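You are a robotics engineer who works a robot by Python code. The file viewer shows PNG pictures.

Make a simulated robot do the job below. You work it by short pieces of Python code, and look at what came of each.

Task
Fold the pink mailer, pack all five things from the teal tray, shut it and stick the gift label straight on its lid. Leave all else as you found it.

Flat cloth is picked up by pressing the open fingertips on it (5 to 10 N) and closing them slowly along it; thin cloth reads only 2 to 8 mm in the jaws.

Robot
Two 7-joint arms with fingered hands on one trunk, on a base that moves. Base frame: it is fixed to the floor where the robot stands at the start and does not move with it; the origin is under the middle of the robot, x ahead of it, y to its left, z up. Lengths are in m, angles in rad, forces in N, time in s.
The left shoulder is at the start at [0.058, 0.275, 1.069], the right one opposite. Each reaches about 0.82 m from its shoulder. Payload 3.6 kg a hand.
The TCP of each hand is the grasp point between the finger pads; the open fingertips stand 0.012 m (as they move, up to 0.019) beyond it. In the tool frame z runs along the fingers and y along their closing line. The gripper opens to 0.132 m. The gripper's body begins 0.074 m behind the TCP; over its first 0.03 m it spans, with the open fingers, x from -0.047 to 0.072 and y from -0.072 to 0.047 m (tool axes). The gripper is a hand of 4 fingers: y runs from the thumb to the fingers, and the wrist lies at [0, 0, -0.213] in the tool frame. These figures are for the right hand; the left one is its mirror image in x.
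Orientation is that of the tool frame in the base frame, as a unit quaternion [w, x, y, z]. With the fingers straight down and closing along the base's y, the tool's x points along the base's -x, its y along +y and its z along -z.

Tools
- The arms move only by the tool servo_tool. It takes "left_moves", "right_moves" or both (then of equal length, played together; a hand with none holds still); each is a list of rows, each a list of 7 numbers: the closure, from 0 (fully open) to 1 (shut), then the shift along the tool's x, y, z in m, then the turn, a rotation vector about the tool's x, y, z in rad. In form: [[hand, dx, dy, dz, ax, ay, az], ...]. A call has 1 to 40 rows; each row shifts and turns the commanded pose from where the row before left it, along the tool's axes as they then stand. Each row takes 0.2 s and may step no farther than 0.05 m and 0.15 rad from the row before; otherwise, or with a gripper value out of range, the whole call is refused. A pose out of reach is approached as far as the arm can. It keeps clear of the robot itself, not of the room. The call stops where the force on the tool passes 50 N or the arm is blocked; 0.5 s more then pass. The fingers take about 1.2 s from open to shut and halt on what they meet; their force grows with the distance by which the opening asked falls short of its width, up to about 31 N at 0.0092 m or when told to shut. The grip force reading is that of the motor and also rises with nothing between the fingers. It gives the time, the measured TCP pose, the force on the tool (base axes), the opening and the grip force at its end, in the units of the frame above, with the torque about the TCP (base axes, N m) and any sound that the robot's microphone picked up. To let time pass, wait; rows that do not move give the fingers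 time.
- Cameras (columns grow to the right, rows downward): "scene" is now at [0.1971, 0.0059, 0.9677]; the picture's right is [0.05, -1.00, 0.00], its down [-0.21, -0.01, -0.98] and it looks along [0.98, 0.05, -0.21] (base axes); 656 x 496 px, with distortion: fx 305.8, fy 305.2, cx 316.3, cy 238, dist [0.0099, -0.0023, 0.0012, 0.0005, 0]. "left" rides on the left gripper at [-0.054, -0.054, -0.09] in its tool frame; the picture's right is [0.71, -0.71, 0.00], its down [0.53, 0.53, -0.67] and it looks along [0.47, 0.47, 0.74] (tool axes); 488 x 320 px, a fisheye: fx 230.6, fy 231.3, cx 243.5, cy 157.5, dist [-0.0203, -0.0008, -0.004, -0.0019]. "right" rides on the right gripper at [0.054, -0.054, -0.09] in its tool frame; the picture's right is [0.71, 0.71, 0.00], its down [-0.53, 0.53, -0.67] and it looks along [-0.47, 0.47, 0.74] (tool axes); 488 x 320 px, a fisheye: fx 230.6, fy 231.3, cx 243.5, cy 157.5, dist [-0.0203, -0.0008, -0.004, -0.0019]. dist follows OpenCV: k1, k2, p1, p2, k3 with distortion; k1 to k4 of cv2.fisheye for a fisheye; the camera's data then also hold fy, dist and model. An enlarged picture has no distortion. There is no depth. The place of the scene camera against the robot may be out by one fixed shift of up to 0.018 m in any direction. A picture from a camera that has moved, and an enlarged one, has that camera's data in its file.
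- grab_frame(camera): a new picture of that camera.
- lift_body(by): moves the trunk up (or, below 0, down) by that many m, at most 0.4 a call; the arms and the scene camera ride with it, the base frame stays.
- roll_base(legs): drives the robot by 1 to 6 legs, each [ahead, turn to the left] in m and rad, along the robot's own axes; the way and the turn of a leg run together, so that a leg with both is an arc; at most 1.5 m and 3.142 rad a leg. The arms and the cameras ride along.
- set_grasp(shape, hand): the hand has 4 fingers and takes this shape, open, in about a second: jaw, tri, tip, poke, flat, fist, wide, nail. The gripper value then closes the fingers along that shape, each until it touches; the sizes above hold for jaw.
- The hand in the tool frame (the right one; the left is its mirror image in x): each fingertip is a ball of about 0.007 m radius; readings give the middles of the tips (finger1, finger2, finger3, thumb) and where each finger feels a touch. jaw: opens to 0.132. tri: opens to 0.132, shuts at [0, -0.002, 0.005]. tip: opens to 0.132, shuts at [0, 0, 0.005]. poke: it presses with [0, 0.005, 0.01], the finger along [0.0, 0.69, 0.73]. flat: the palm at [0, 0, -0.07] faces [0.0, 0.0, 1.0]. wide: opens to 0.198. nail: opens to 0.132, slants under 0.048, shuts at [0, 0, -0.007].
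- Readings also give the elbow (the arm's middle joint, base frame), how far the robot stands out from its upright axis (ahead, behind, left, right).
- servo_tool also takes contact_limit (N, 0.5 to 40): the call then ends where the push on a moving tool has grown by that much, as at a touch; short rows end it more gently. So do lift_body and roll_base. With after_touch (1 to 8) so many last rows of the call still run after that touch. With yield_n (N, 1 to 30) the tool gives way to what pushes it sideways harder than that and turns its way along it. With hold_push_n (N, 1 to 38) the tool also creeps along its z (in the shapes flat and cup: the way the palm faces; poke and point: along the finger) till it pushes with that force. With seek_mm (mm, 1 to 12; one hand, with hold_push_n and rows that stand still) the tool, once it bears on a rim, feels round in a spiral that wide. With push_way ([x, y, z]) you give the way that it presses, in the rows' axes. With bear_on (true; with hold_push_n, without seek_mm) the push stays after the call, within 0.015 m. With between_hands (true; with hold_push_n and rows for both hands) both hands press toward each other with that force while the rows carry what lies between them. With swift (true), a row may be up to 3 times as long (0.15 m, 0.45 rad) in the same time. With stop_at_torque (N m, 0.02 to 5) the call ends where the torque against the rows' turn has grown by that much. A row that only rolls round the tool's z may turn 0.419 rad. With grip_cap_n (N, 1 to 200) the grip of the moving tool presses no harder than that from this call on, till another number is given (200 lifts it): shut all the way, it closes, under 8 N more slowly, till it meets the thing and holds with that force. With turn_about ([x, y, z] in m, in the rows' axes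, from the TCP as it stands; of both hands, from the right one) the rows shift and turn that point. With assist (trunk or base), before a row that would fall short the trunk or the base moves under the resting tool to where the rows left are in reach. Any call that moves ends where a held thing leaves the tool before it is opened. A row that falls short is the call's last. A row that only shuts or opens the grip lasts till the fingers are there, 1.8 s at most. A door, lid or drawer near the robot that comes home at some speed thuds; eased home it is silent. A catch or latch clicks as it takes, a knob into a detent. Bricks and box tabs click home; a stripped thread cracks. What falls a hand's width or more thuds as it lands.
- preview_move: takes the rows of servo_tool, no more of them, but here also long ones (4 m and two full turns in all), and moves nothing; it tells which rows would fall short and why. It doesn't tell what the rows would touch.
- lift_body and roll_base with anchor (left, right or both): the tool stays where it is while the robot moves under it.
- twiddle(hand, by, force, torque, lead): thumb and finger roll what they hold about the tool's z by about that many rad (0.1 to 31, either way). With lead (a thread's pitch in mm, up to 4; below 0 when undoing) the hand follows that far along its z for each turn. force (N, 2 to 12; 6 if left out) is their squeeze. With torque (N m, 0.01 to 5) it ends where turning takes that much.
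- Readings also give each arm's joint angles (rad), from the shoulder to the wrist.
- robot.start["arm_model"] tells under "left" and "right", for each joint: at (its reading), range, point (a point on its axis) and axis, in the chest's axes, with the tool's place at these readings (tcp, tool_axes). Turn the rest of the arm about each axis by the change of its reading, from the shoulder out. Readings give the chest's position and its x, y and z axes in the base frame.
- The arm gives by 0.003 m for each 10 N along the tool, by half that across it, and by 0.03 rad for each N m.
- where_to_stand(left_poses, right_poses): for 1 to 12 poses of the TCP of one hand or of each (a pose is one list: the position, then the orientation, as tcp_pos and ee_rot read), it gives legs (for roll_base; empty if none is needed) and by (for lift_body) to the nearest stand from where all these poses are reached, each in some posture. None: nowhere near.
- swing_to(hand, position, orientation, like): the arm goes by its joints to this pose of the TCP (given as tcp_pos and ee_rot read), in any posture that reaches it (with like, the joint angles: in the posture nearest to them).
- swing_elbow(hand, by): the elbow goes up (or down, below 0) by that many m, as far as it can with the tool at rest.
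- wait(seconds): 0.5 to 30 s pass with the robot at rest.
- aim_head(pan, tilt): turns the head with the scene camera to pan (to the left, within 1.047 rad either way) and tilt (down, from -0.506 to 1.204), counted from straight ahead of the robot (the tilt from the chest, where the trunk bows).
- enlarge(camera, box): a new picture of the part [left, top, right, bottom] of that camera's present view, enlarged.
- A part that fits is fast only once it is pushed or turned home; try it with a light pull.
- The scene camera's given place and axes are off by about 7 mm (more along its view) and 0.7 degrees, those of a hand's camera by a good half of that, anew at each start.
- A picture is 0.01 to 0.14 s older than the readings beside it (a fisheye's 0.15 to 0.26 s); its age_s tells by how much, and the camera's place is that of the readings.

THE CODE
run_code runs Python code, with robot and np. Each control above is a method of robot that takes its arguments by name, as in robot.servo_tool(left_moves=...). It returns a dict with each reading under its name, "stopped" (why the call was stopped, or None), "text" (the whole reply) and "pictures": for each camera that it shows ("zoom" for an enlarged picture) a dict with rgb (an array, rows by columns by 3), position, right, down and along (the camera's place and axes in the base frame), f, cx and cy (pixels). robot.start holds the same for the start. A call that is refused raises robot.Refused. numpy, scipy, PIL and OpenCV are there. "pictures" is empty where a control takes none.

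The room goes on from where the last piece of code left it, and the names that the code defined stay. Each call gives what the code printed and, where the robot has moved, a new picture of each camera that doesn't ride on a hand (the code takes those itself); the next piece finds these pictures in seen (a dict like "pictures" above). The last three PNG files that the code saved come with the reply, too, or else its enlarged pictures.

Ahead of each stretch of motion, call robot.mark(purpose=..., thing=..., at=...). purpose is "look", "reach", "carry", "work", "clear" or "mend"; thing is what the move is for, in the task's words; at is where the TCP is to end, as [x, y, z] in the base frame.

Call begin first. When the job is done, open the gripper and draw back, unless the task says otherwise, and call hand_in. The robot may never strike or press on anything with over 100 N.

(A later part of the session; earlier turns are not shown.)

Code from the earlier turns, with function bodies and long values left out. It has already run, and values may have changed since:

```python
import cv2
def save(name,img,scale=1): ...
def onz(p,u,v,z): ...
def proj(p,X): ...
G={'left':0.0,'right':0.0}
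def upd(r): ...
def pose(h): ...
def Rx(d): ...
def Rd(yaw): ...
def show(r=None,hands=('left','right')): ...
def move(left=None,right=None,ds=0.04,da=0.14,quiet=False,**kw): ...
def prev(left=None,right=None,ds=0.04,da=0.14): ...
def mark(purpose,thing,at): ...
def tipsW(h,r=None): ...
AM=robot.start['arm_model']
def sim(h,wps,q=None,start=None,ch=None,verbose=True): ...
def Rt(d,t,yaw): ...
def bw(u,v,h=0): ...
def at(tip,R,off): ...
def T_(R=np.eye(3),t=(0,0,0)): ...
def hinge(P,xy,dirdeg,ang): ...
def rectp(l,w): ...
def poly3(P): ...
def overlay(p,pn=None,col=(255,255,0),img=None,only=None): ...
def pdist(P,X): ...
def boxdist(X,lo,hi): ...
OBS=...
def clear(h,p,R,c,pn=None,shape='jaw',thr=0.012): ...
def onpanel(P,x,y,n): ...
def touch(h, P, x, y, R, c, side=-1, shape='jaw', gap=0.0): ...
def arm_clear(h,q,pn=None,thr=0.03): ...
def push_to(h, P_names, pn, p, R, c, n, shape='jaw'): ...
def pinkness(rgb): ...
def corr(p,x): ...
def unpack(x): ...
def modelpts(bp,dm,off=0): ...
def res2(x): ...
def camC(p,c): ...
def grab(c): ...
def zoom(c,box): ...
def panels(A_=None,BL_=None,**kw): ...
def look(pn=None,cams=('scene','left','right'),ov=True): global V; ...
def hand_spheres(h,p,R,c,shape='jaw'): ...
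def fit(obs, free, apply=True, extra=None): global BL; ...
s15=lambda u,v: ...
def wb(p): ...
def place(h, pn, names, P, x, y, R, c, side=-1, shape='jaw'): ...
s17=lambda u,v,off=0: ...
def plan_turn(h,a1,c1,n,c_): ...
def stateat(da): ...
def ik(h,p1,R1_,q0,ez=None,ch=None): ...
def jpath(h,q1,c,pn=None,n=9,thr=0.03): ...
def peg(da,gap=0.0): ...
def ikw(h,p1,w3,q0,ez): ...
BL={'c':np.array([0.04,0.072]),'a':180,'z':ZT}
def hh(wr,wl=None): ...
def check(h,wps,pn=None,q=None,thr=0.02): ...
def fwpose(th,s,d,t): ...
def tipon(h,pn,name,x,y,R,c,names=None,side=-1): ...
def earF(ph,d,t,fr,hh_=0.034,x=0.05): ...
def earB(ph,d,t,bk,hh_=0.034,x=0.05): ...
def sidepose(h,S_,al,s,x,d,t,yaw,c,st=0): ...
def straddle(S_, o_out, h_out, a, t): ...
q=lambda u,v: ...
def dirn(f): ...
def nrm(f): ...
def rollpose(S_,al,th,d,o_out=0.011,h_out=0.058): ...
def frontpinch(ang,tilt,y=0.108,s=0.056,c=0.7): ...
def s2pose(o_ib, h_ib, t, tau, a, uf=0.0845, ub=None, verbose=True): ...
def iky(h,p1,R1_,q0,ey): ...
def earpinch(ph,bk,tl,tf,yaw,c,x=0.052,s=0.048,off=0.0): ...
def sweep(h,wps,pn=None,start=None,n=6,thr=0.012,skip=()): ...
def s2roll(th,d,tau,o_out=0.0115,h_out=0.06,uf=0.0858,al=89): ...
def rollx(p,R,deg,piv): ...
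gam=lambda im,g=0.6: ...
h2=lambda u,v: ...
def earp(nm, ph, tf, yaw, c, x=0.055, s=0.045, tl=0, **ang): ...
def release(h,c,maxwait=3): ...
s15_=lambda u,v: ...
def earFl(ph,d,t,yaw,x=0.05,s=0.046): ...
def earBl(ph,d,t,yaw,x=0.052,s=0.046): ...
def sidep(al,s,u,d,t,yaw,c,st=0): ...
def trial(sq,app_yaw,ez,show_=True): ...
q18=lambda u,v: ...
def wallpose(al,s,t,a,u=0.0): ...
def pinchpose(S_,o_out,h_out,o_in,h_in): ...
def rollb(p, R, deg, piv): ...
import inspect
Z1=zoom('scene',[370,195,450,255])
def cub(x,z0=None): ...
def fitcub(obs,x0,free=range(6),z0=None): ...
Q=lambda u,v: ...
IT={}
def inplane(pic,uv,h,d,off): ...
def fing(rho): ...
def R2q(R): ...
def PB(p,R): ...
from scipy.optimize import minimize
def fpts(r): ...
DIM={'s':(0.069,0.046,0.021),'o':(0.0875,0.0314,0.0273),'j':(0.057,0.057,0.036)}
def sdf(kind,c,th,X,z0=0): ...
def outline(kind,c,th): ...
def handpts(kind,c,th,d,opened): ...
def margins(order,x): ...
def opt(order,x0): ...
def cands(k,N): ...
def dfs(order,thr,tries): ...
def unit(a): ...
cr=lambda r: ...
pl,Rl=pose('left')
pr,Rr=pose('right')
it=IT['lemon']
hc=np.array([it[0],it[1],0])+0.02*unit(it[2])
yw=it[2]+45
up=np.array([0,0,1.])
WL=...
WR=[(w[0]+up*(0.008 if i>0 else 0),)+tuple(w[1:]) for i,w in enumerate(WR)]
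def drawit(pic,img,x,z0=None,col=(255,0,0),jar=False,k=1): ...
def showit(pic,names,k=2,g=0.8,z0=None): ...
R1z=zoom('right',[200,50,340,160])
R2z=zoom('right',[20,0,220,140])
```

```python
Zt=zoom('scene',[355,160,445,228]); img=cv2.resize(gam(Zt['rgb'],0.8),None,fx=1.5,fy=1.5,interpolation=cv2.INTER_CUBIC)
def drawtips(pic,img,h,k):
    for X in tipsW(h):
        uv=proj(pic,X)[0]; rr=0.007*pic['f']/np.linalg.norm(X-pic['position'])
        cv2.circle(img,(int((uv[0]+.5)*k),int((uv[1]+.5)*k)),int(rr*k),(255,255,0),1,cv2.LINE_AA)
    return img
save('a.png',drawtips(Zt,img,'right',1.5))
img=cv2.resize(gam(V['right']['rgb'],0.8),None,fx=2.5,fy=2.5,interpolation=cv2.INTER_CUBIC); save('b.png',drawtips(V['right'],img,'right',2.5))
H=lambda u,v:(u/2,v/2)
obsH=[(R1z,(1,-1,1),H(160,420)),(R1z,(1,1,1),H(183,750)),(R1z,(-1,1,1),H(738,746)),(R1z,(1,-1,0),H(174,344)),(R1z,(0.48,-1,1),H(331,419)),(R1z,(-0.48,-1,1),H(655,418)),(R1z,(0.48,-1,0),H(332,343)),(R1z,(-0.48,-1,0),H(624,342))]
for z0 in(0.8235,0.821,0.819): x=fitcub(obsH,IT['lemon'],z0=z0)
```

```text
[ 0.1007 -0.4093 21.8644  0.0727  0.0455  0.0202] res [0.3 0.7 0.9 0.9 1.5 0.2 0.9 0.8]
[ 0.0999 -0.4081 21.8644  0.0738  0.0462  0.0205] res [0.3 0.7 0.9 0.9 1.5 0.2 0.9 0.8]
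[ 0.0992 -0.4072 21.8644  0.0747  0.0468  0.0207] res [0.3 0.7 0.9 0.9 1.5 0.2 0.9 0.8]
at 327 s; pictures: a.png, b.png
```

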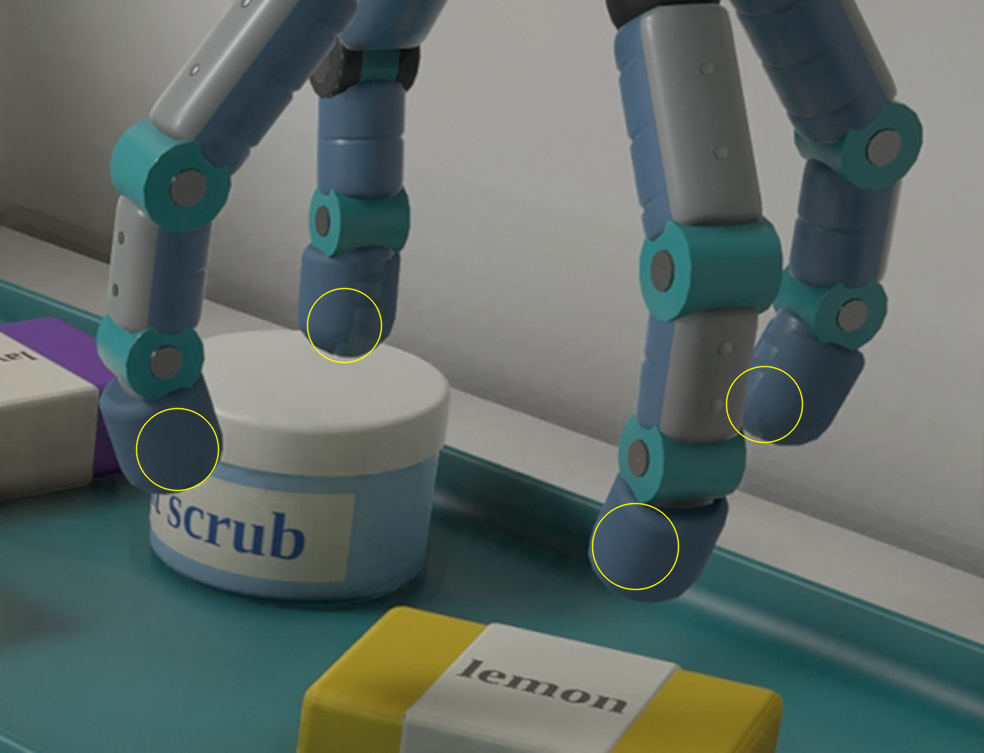

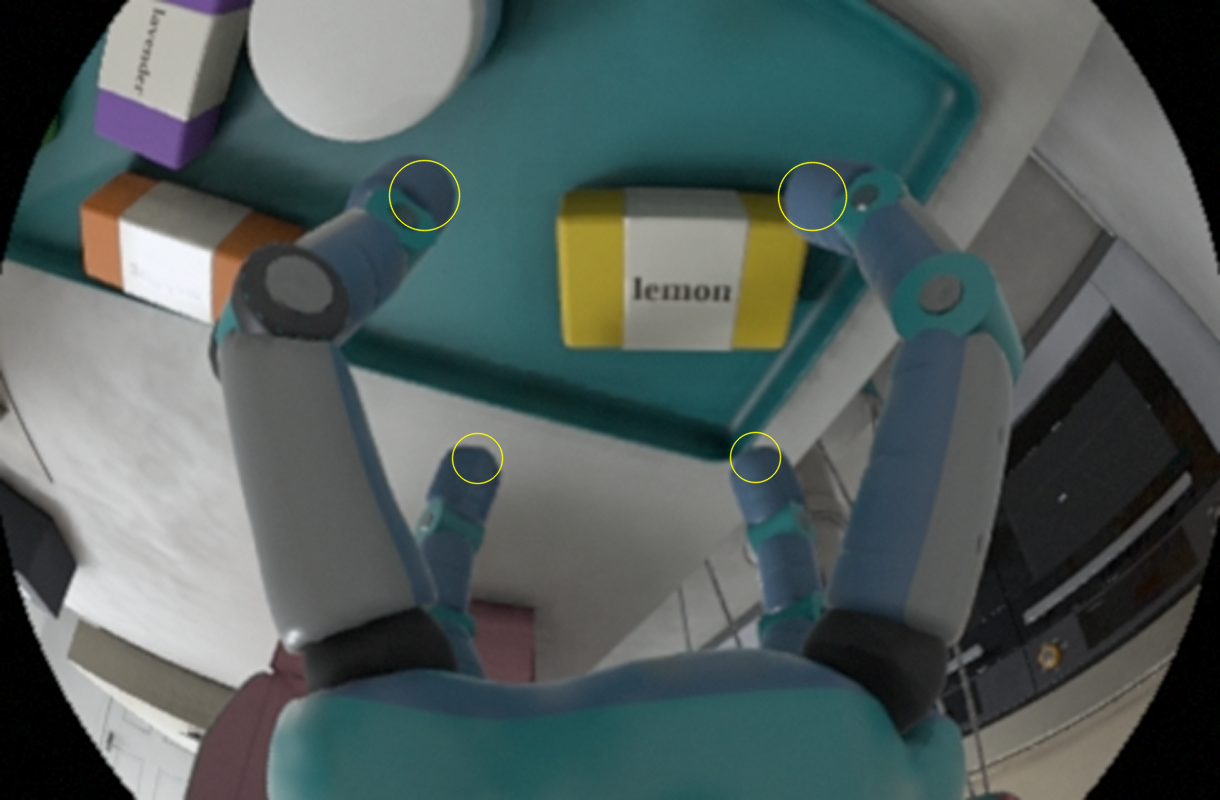

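```python
ZTR=0.827
xl=fitcub(obsH,IT['lemon']); IT['lemon']=xl
print('rim foot',onz(R1z,*H(0,790),0.827).round(4),onz(R1z,*H(560,935),0.827).round(4),'rim top',onz(R1z,*H(0,880),0.839).round(4),onz(R1z,*H(900,700),0.839).round(4))
cam0=np.array(Z1['position'])
for k in('mint','orange','lav','jar'):
    x=IT[k]; f=(cam0[2]-0.8275)/(cam0[2]-0.8235); x[:2]=cam0[:2]+(x[:2]-cam0[:2])*f; x[3:]*=f; print(k,x.round(4))
save('b.png',showit(R2z,['orange','lav','jar']))
ZB=zoom('scene',[0,150,320,430]); save('a.png',overlay(ZB,panels()),1.6); print(ZB['rgb'].shape)
```

```text
[ 0.1019 -0.4109 21.8644  0.0711  0.0446  0.0198] res [0.3 0.7 0.9 0.9 1.5 0.2 0.9 0.8]
rim foot [ 0.1457 -0.3443  0.827 ] [ 0.0525 -0.3478  0.827 ] rim top [ 0.1423 -0.3379  0.839 ] [ 0.0403 -0.4135  0.839 ]
mint [ 0.3849 -0.414   4.6587  0.0667  0.0445  0.0205]
orange [ 0.2614 -0.3663 -3.0489  0.0862  0.0309  0.0269]
lav [ 0.2743 -0.4389 80.4328  0.0682  0.0425  0.0209]
jar [ 0.2015 -0.4576  0.      0.0561  0.0561  0.0355]
(502, 656, 3)
at 327 s; pictures: b.png, a.png
```

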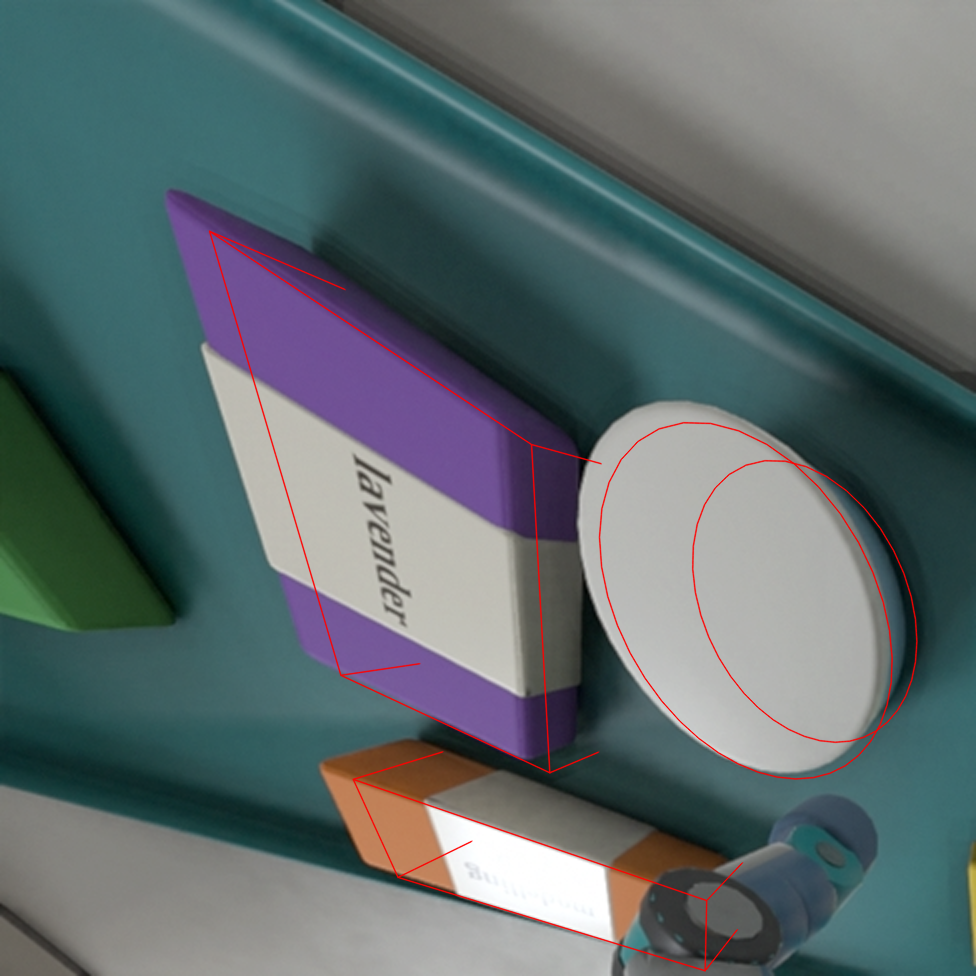

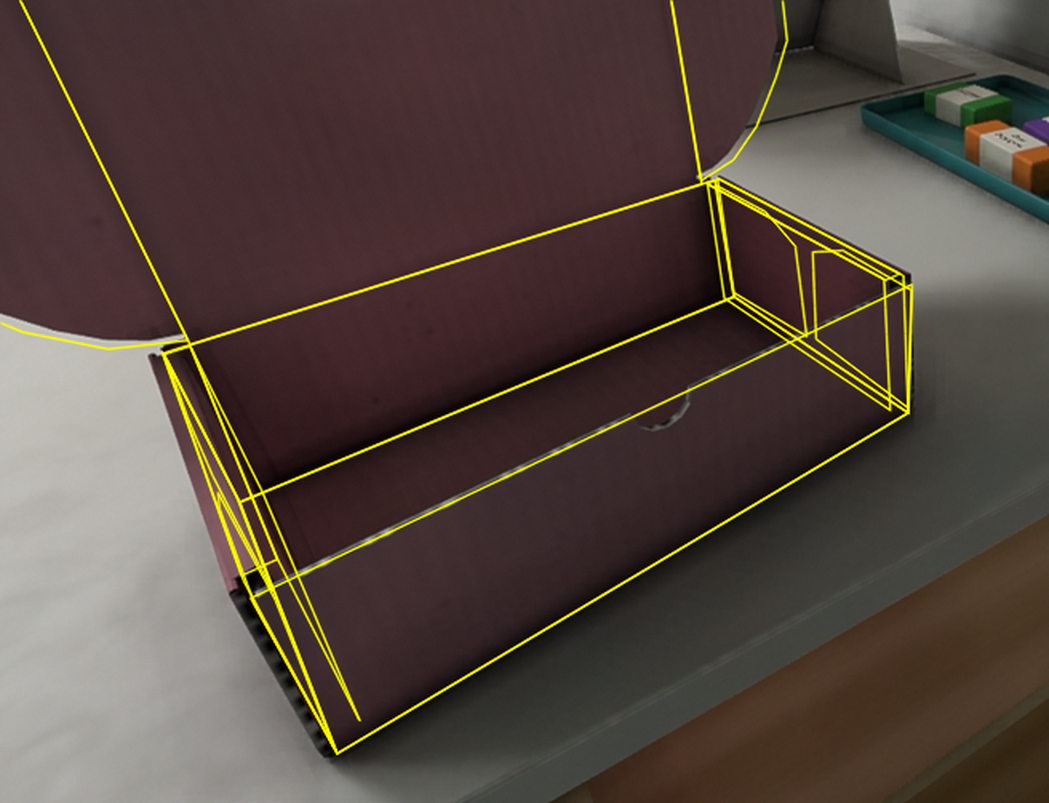

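```python
ZTR=0.825
IT['lemon'][:2]=[0.101,-0.410]; it=IT['lemon']; hc=np.array([it[0],it[1],0])+0.02*unit(it[2]); yw=it[2]+45
mark('reach','lemon soap',hc+[0,0,0.842])
r=move(right=[(hc+[0,0,0.868],Rd(yw),cr(0.051),2),(hc+[0,0,0.848],Rd(yw),cr(0.051),1),(hc+[0,0,0.842],Rd(yw),cr(0.051),1)])
if not r['stopped'] and abs(r['right_ft_force'][2])<2:
    r=upd(robot.servo_tool(right_moves=[[1.0,0,0,0,0,0,0]]*2,grip_cap_n=9)); G['right']=1.0; show(r,('right',)); print(r['right_fingertips'])
look(cams=('right',),ov=False)
```

```text
t 328.1 stopped: None
right p [ 0.1164 -0.4027  0.8437] z [ 0. -0. -1.] y [-0.92  0.39 -0.  ] F [0.5 0.4 0. ] gap 0.0863 gf 0.1 elb [-0.15 -0.42  1.17] q [ 1.07  1.13 -1.39  1.13 -1.49  1.17  0.59]
  > right joints allow a turn about the tool's z of: [2.443, -3.491]
  > stops so far: 1
t 330.0 stopped: None
right p [ 0.1164 -0.403   0.8437] z [ 0. -0. -1.] y [-0.92  0.39 -0.  ] F [-0.2 -0.5  0.6] gap 0.054 gf 9.3 elb [-0.15 -0.42  1.17] q [ 1.07  1.13 -1.39  1.13 -1.49  1.17  0.59]
  > right_touch: [[0.0358, 0.0032, 0.0054], [0.0037, 0.0334, 0.0046], [-0.025, -0.0014, 0.0047], [0.0029, -0.0237, 0.0042]]
  > right joints allow a turn about the tool's z of: [2.443, -3.491]
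  > stops so far: 1
[[0.0407, -0.0005, 0.0051], [0.0, 0.0371, 0.0049], [-0.0288, -0.0006, 0.0037], [-0.0003, -0.0274, 0.0033]]
at 330 s; pictures: scene, b.png
```

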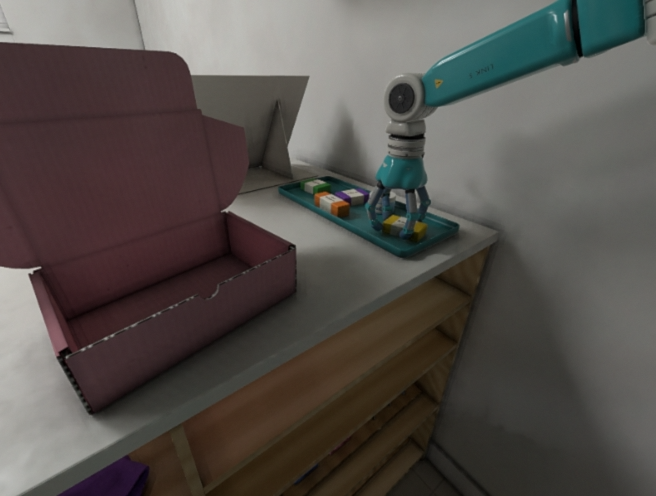

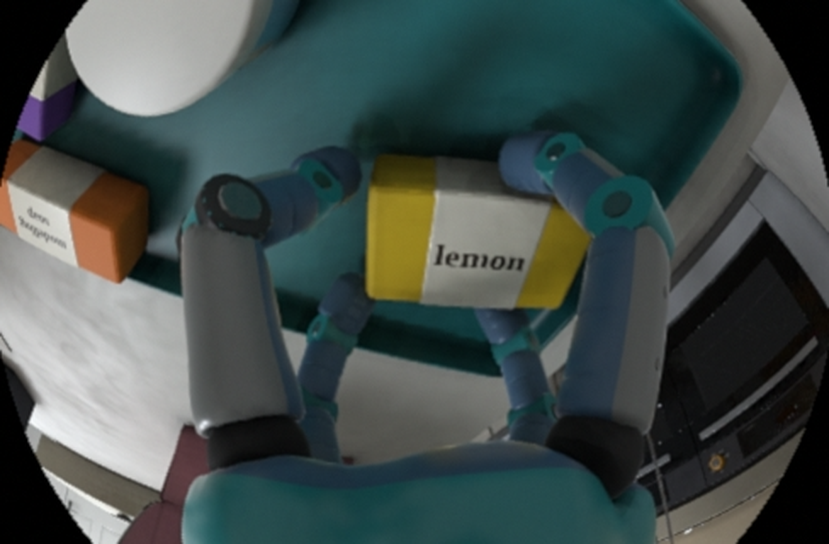

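```python
Rz_=zoom('right',[160,60,370,220]); save('a.png',showit(Rz_,['lemon']))
```

```text
at 330 s; pictures: a.png
```

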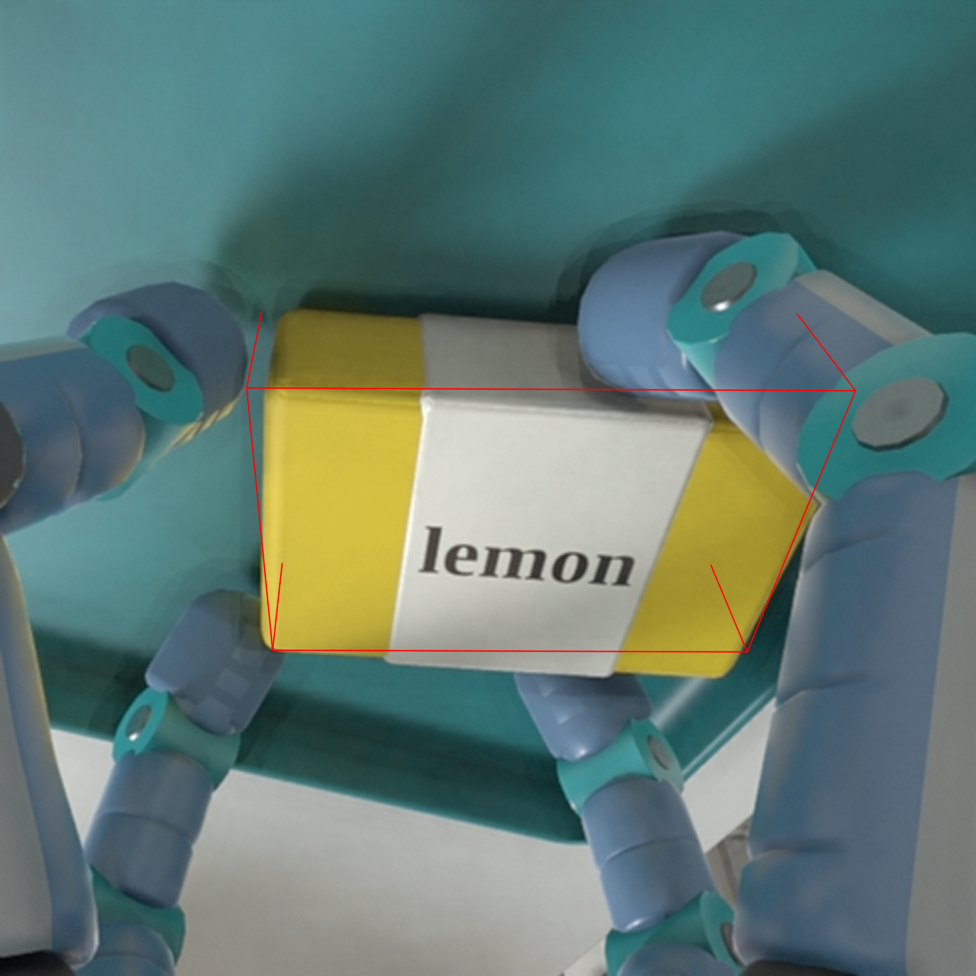

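```python
p,R=pose('right'); tgt=bw(-0.012,-0.048,0); tgt[2]=0.928; y0=66.9; y1=BL['a']-180+45-180
def arc(p0,p1,y0,y1,zs,c,n=None):
    return [(np.r_[(p0+(p1-p0)*f)[:2],z],Rd(y0+(y1-y0)*g),c) for f,g,z in zs]
W=arc(p,tgt,y0,y1,[(0,0,0.865),(0.03,0.04,0.89),(0.2,0.24,0.925),(0.45,0.49,0.942),(0.75,0.76,0.942),(0.95,0.95,0.936),(1,1,0.928)],1.0)
sweep('right',[(w[0],w[1],0.48) for w in W],start=(p,R,0.48)); check('right',[(w[0],w[1],0.48) for w in W[2:]])
mark('carry','lemon soap',np.r_[bw(-0.018,-0.05,0)[:2],0.842])
r=move(right=W,da=0.148)
look(panels(),cams=('scene','right'),ov=False)
```

```text
  leg 0 [ 0.116 -0.403  0.865] [(-3, 'tray/f2tip')]
  leg 1 [ 0.117 -0.39   0.89 ] []
  leg 2 [ 0.119 -0.317  0.925] []
  leg 3 [ 0.123 -0.21   0.942] []
  leg 4 [ 0.127 -0.081  0.942] []
  leg 5 [0.13  0.005 0.936] []
  leg 6 [0.131 0.027 0.928] []
right elbow [-0.14 -0.42  1.21] wrist [ 0.12 -0.32  1.14] min elbow y -0.43 err 0.000 [ 1.24  1.17 -1.39  1.41 -1.51  1.31  1.69]
      [ 0.119 -0.317  0.925] [] [] Rf2/Lf3 455
right elbow [-0.1  -0.38  1.22] wrist [ 0.12 -0.21  1.15] min elbow y -0.42 err 0.000 [ 1.34  1.01 -1.4   1.5  -1.54  1.36  2.8 ]
      [ 0.123 -0.21   0.942] [] [] Rf2/Lf3 358
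right elbow [-0.06 -0.2   1.33] wrist [ 0.16 -0.13  1.15] min elbow y -0.37 err 0.073 [ 1.97  0.49 -2.57  1.27 -0.17  0.8   3.  ]
      [ 0.127 -0.081  0.942] [] [] Rcam/Lf3 214
right elbow [-0.08 -0.12  1.37] wrist [ 0.01 -0.04  1.11] min elbow y -0.21 err 0.131 [ 2.18  0.29 -2.57  1.84  0.89 -0.07  3.  ]
      [0.13  0.005 0.936] ['lid+/f2 18'] [] Rcam/Lf3 103
right elbow [-0.08 -0.1   1.37] wrist [ 0.01 -0.02  1.1 ] min elbow y -0.11 err 0.125 [ 2.18  0.22 -2.57  1.8   1.11 -0.08  3.  ]
      [0.131 0.027 0.928] ['lid+/f2 20'] [] Rcam/Lf3 85
t 334.4 stopped: None
right p [ 0.1287 -0.1335  0.9414] z [-0.  0. -1.] y [0.84 0.54 0.  ] F [-1.  -0.3 -0.8] gap 0.0529 gf 8.9 elb [-0.07 -0.21  1.35] q [ 2.04  0.56 -2.56  1.44 -0.5   0.72  3.01]
  > right_touch: [[0.0356, 0.002, 0.0048], [0.0031, 0.0333, 0.0053], [-0.0238, -0.0019, 0.0037], [0.0032, -0.0235, 0.0038]]
  > right hand out of reach, approached as far as the arm can: row 18 (row 18: joint 3, 7 at its end (1 is at the shoulder); short by 0.018 m and 0.122 rad)
  > right joints allow a turn about the tool's z of: [0.0, -6.283]
  > stops so far: 1
at 334 s; pictures: scene, a.png, b.png
```

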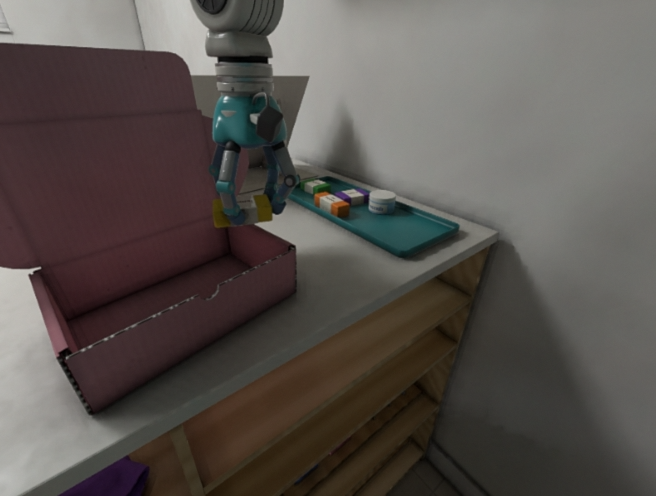

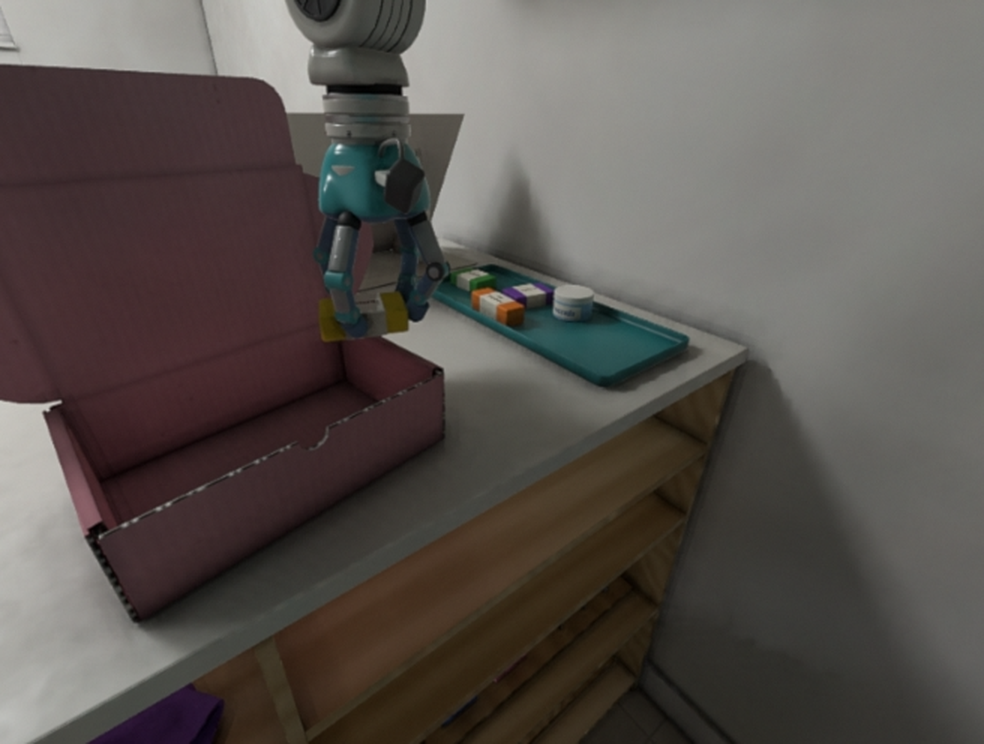

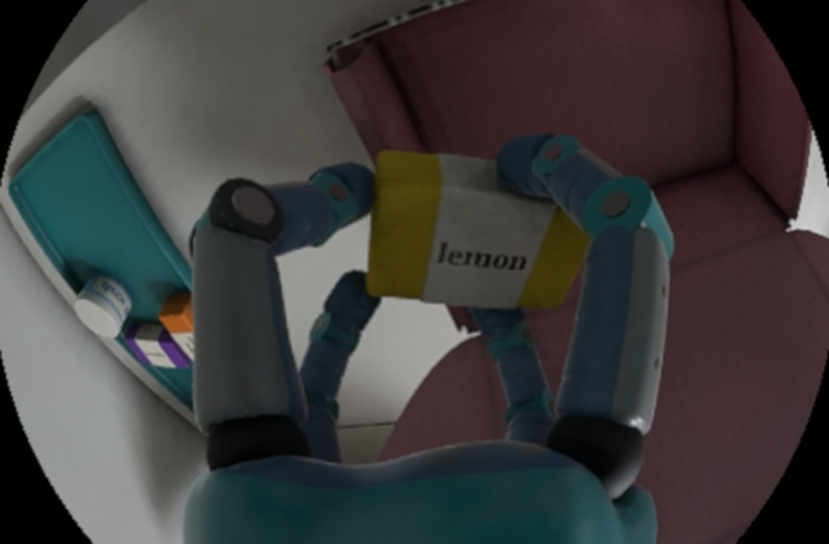

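```python
Rz_=zoom('right',[160,60,370,220]); p,R=pose('right')
def held(x,dz):  # item model from a pose in the tool frame
    return x
ywn=np.degrees(np.arctan2(-R[0,1],R[1,1])); print('yaw',ywn)
x0=np.array([*(p+0.017*unit(ywn+135+4))[:2],ywn+135+4,0.0711,0.045,0.020]); IT['h']=x0
save('a.png',showit(Rz_,['h'],z0=p[2]-0.0187))
DIM['s']=(0.070,0.045,0.021); DIM['j']=(0.0565,0.0565,0.036)
def opt2(order,x0,th):
    bnd=sum([[(-5,5),(-8,8),(-7,7),(0,{'s':2.2,'o':2.0,'j':0.0}[k])] for k in order],[]); bnd[2]=th; bnd[3]=(1.7,1.7)
    def f(x):
        m=margins(order,x); mn=m.min(); return -(mn-np.log(np.exp(-(m-mn)*25).sum())/25)
    so=minimize(f,np.ravel(x0),method='L-BFGS-B',bounds=bnd,options=dict(maxiter=30)); print(order,margins(order,so.x).min().round(2),so.x.reshape(-1,4).round(2).tolist())
LF=(-1.75,-1.45); FR=(-0.3,0.3)
opt2('ssjo',[[-2,-6,-1.57,1.7],[-3.8,3,3.14,2],[3.1,-4,0,0],[3.1,4.5,1.57,0.5]],LF)
opt2('ssjo',[[2.2,-6,-1.57,1.7],[-3.8,4.5,3.14,2],[-3,-2,0,0],[3.1,4.0,1.57,0.5]],LF)
opt2('ssjo',[[3,-5,0,1.7],[-3.8,5,3.14,2],[-3,-0.5,0,0],[3.1,4.5,1.57,0.5]],FR)
opt2('ssjo',[[-2,-6,-1.57,1.7],[-3.8,1.5,3.14,2],[2.8,5.2,0,0],[3.2,-4.5,-1.57,0.5]],LF)
```

```text
yaw -57.5509349098179
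ssjo 0.25 [[-2.39, -6.02, -1.57, 1.7], [-3.77, 3.26, 3.03, 2.0], [2.97, -3.98, 0.0, 0.0], [2.99, 4.24, 1.59, 0.76]]
ssjo 0.26 [[2.6, -6.03, -1.57, 1.7], [-3.85, 4.48, 3.15, 2.0], [-2.74, -2.45, -0.01, 0.0], [3.0, 4.51, 1.57, 0.02]]
ssjo 0.05 [[3.02, -5.31, -0.0, 1.7], [-3.86, 5.2, 3.13, 2.0], [-2.72, -1.21, -0.0, 0.0], [3.01, 5.32, 1.57, 0.07]]
ssjo 0.15 [[-2.57, -6.04, -1.57, 1.7], [-3.84, 1.64, 3.14, 1.9], [2.84, 5.19, 0.02, 0.0], [3.13, -4.58, -1.56, 0.37]]
at 334 s; pictures: a.png
```

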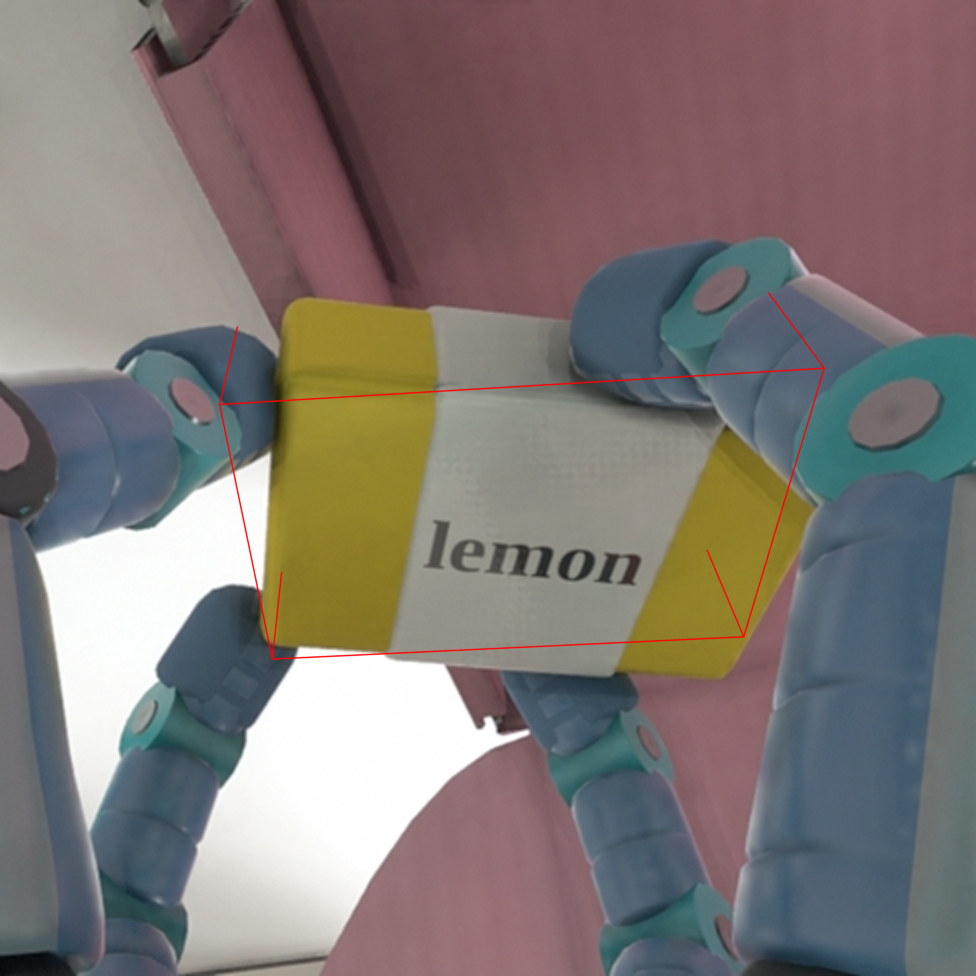

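```python
x0[2]-=8
xh=fitcub([(Rz_,(-1,1,1),H(270,375)),(Rz_,(-1,-1,1),H(258,645)),(Rz_,(1,-1,1),H(727,680)),(Rz_,(-1,1,0),H(288,295)),(Rz_,(-0.48,1,1),H(436,386)),(Rz_,(0.48,1,1),H(728,412))],x0,z0=p[2]-0.0187)
off=R.T@np.r_[xh[:2]-p[:2],0]; dyaw=xh[2]-ywn; print('off along/across',(xh[:2]-p[:2])@unit(xh[2])[:2],(xh[:2]-p[:2])@unit(xh[2]+90)[:2],'dyaw',dyaw)
yw=BL['a']-90-135+1.5   # hand square to the box within 1.5 deg
tg=bw(0.023,-0.0425,0); 
W=[(np.r_[bw(0.012,0.04,0)[:2],0.938],Rd(-46),1.0),(np.r_[bw(0.02,-0.025,0)[:2],0.928],Rd(yw-1),1.0),(np.r_[tg[:2],0.905],Rd(yw),1.0),(np.r_[tg[:2],0.843],Rd(yw),1.0)]
Wc=[(w[0],w[1],0.48) for w in W]; sweep('right',Wc,start=(p,R,0.48)); check('right',Wc); prev(right=W)
print('soap centre',wb(tg+Rd(yw)@off).round(4))
```

```text
[ 0.1349 -0.1136 71.1432  0.0738  0.0469  0.02  ] res [2.7 1.2 1.9 1.7 0.4 2.5]
off along/across 0.020896657434248872 0.000566963763527758 dyaw 128.69413412667598
  leg 0 [ 0.121 -0.064  0.938] []
  leg 1 [ 0.103 -0.001  0.928] []
  leg 2 [0.097 0.016 0.905] []
  leg 3 [0.097 0.016 0.843] [(7, 'front+/f1'), (8, 'base+/f1tip'), (11, 'table/f1tip')]
right elbow [-0.06 -0.17  1.35] wrist [ 0.12 -0.06  1.15] min elbow y -0.19 err 0.000 [ 2.04  0.43 -2.48  1.41 -0.52  0.74  2.97]
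      [ 0.121 -0.064  0.938] [] [] Rf1/Lf3 214
right elbow [-0.06 -0.13  1.34] wrist [ 0.1  -0.    1.14] min elbow y -0.15 err 0.000 [ 2.05  0.31 -2.41  1.39 -0.55  0.74  2.93]
      [ 0.103 -0.001  0.928] [] [] Rbody/Lf3 157
right elbow [-0.06 -0.12  1.32] wrist [0.1  0.02 1.12] min elbow y -0.12 err 0.000 [ 2.01  0.25 -2.41  1.36 -0.56  0.71  2.95]
      [0.097 0.016 0.905] [] [] Rbody/Lf3 139
right elbow [-0.05 -0.11  1.27] wrist [0.1  0.02 1.06] min elbow y -0.11 err 0.000 [ 1.88  0.17 -2.45  1.26 -0.58  0.65  2.95]
      [0.097 0.016 0.843] ['base+/f1tip 8', 'front+/f1 7', 'iR-/f2 15', 'table/f1tip 11'] [] Rbody/Lf3 141
7 rows: every row is in reach
right fingertips at the last pose, as now bent (base frame): [[1.162, 0.303, 0.839], [1.117, 0.275, 0.839], [1.096, 0.316, 0.84], [1.129, 0.337, 0.84]]
soap centre [ 0.0218 -0.0634 -0.0001]
at 334 s; pictures: scene
```

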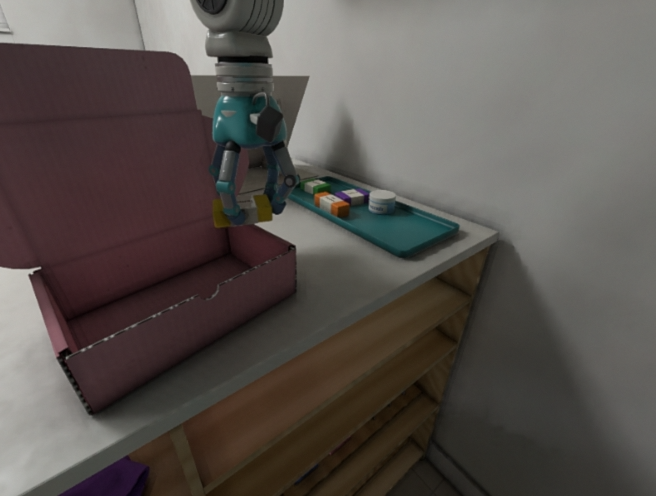

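```python
yw=BL['a']-90-135+3.5; tg=bw(0.024,-0.040,0)
mark('carry','lemon soap',np.r_[tg[:2],0.842])
r=move(right=[(np.r_[bw(0.012,0.04,0)[:2],0.938],Rd(-45),1.0),(np.r_[bw(0.02,-0.02,0)[:2],0.93],Rd(yw-2),1.0),(np.r_[tg[:2],0.912],Rd(yw),1.0)])
look(panels(),cams=('scene','right'),ov=True); save('b.png',overlay(dict(V['right'],rgb=gam(V['right']['rgb'],0.6)),panels()),2.4); print(wb(pose('right')[0]))
```

```text
t 336.1 stopped: None
right p [0.0974 0.0123 0.9147] z [-0.01  0.   -1.  ] y [ 0.53  0.85 -0.  ] F [-0.4  0.1 -0.5] gap 0.0526 gf 9.3 elb [-0.07 -0.13  1.33] q [ 2.03  0.27 -2.41  1.38 -0.56  0.72  2.9 ]
  > right_touch: [[0.0361, 0.0018, 0.0053], [0.0027, 0.0337, 0.0045], [-0.0235, -0.0019, 0.0041], [0.0025, -0.0233, 0.0034]]
  > right joints allow a turn about the tool's z of: [0.175, -6.283]
  > stops so far: 1
[ 0.0234 -0.039   0.0917]
at 336 s; pictures: scene, a.png, b.png
```

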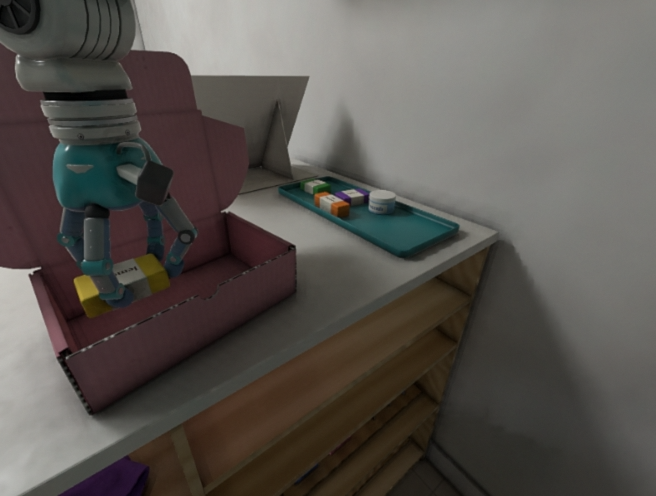

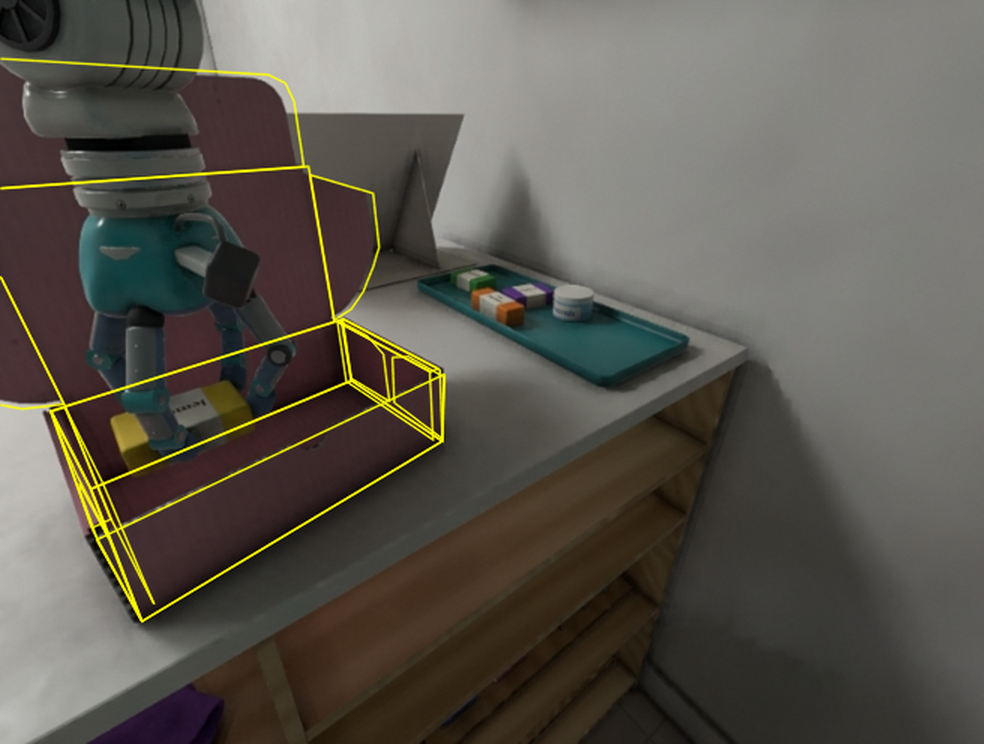

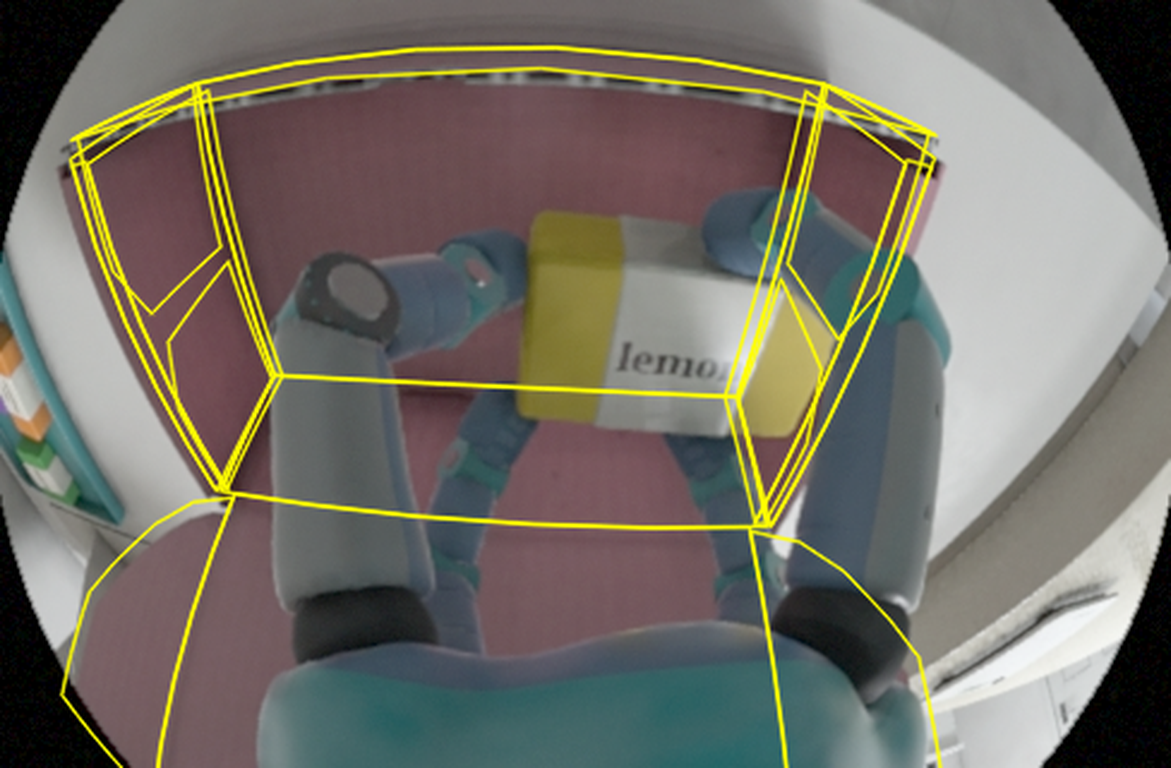

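```python
Ca=zoom('right',[10,10,150,130]); Cb=zoom('right',[290,10,420,120]); Cc=zoom('right',[60,120,200,230])
save('a.png',gam(Ca['rgb'],0.55),2); save('b.png',gam(Cb['rgb'],0.55),2); save('c.png',gam(Cc['rgb'],0.55),2)
```

```text
at 336 s; pictures: a.png, b.png, c.png
```

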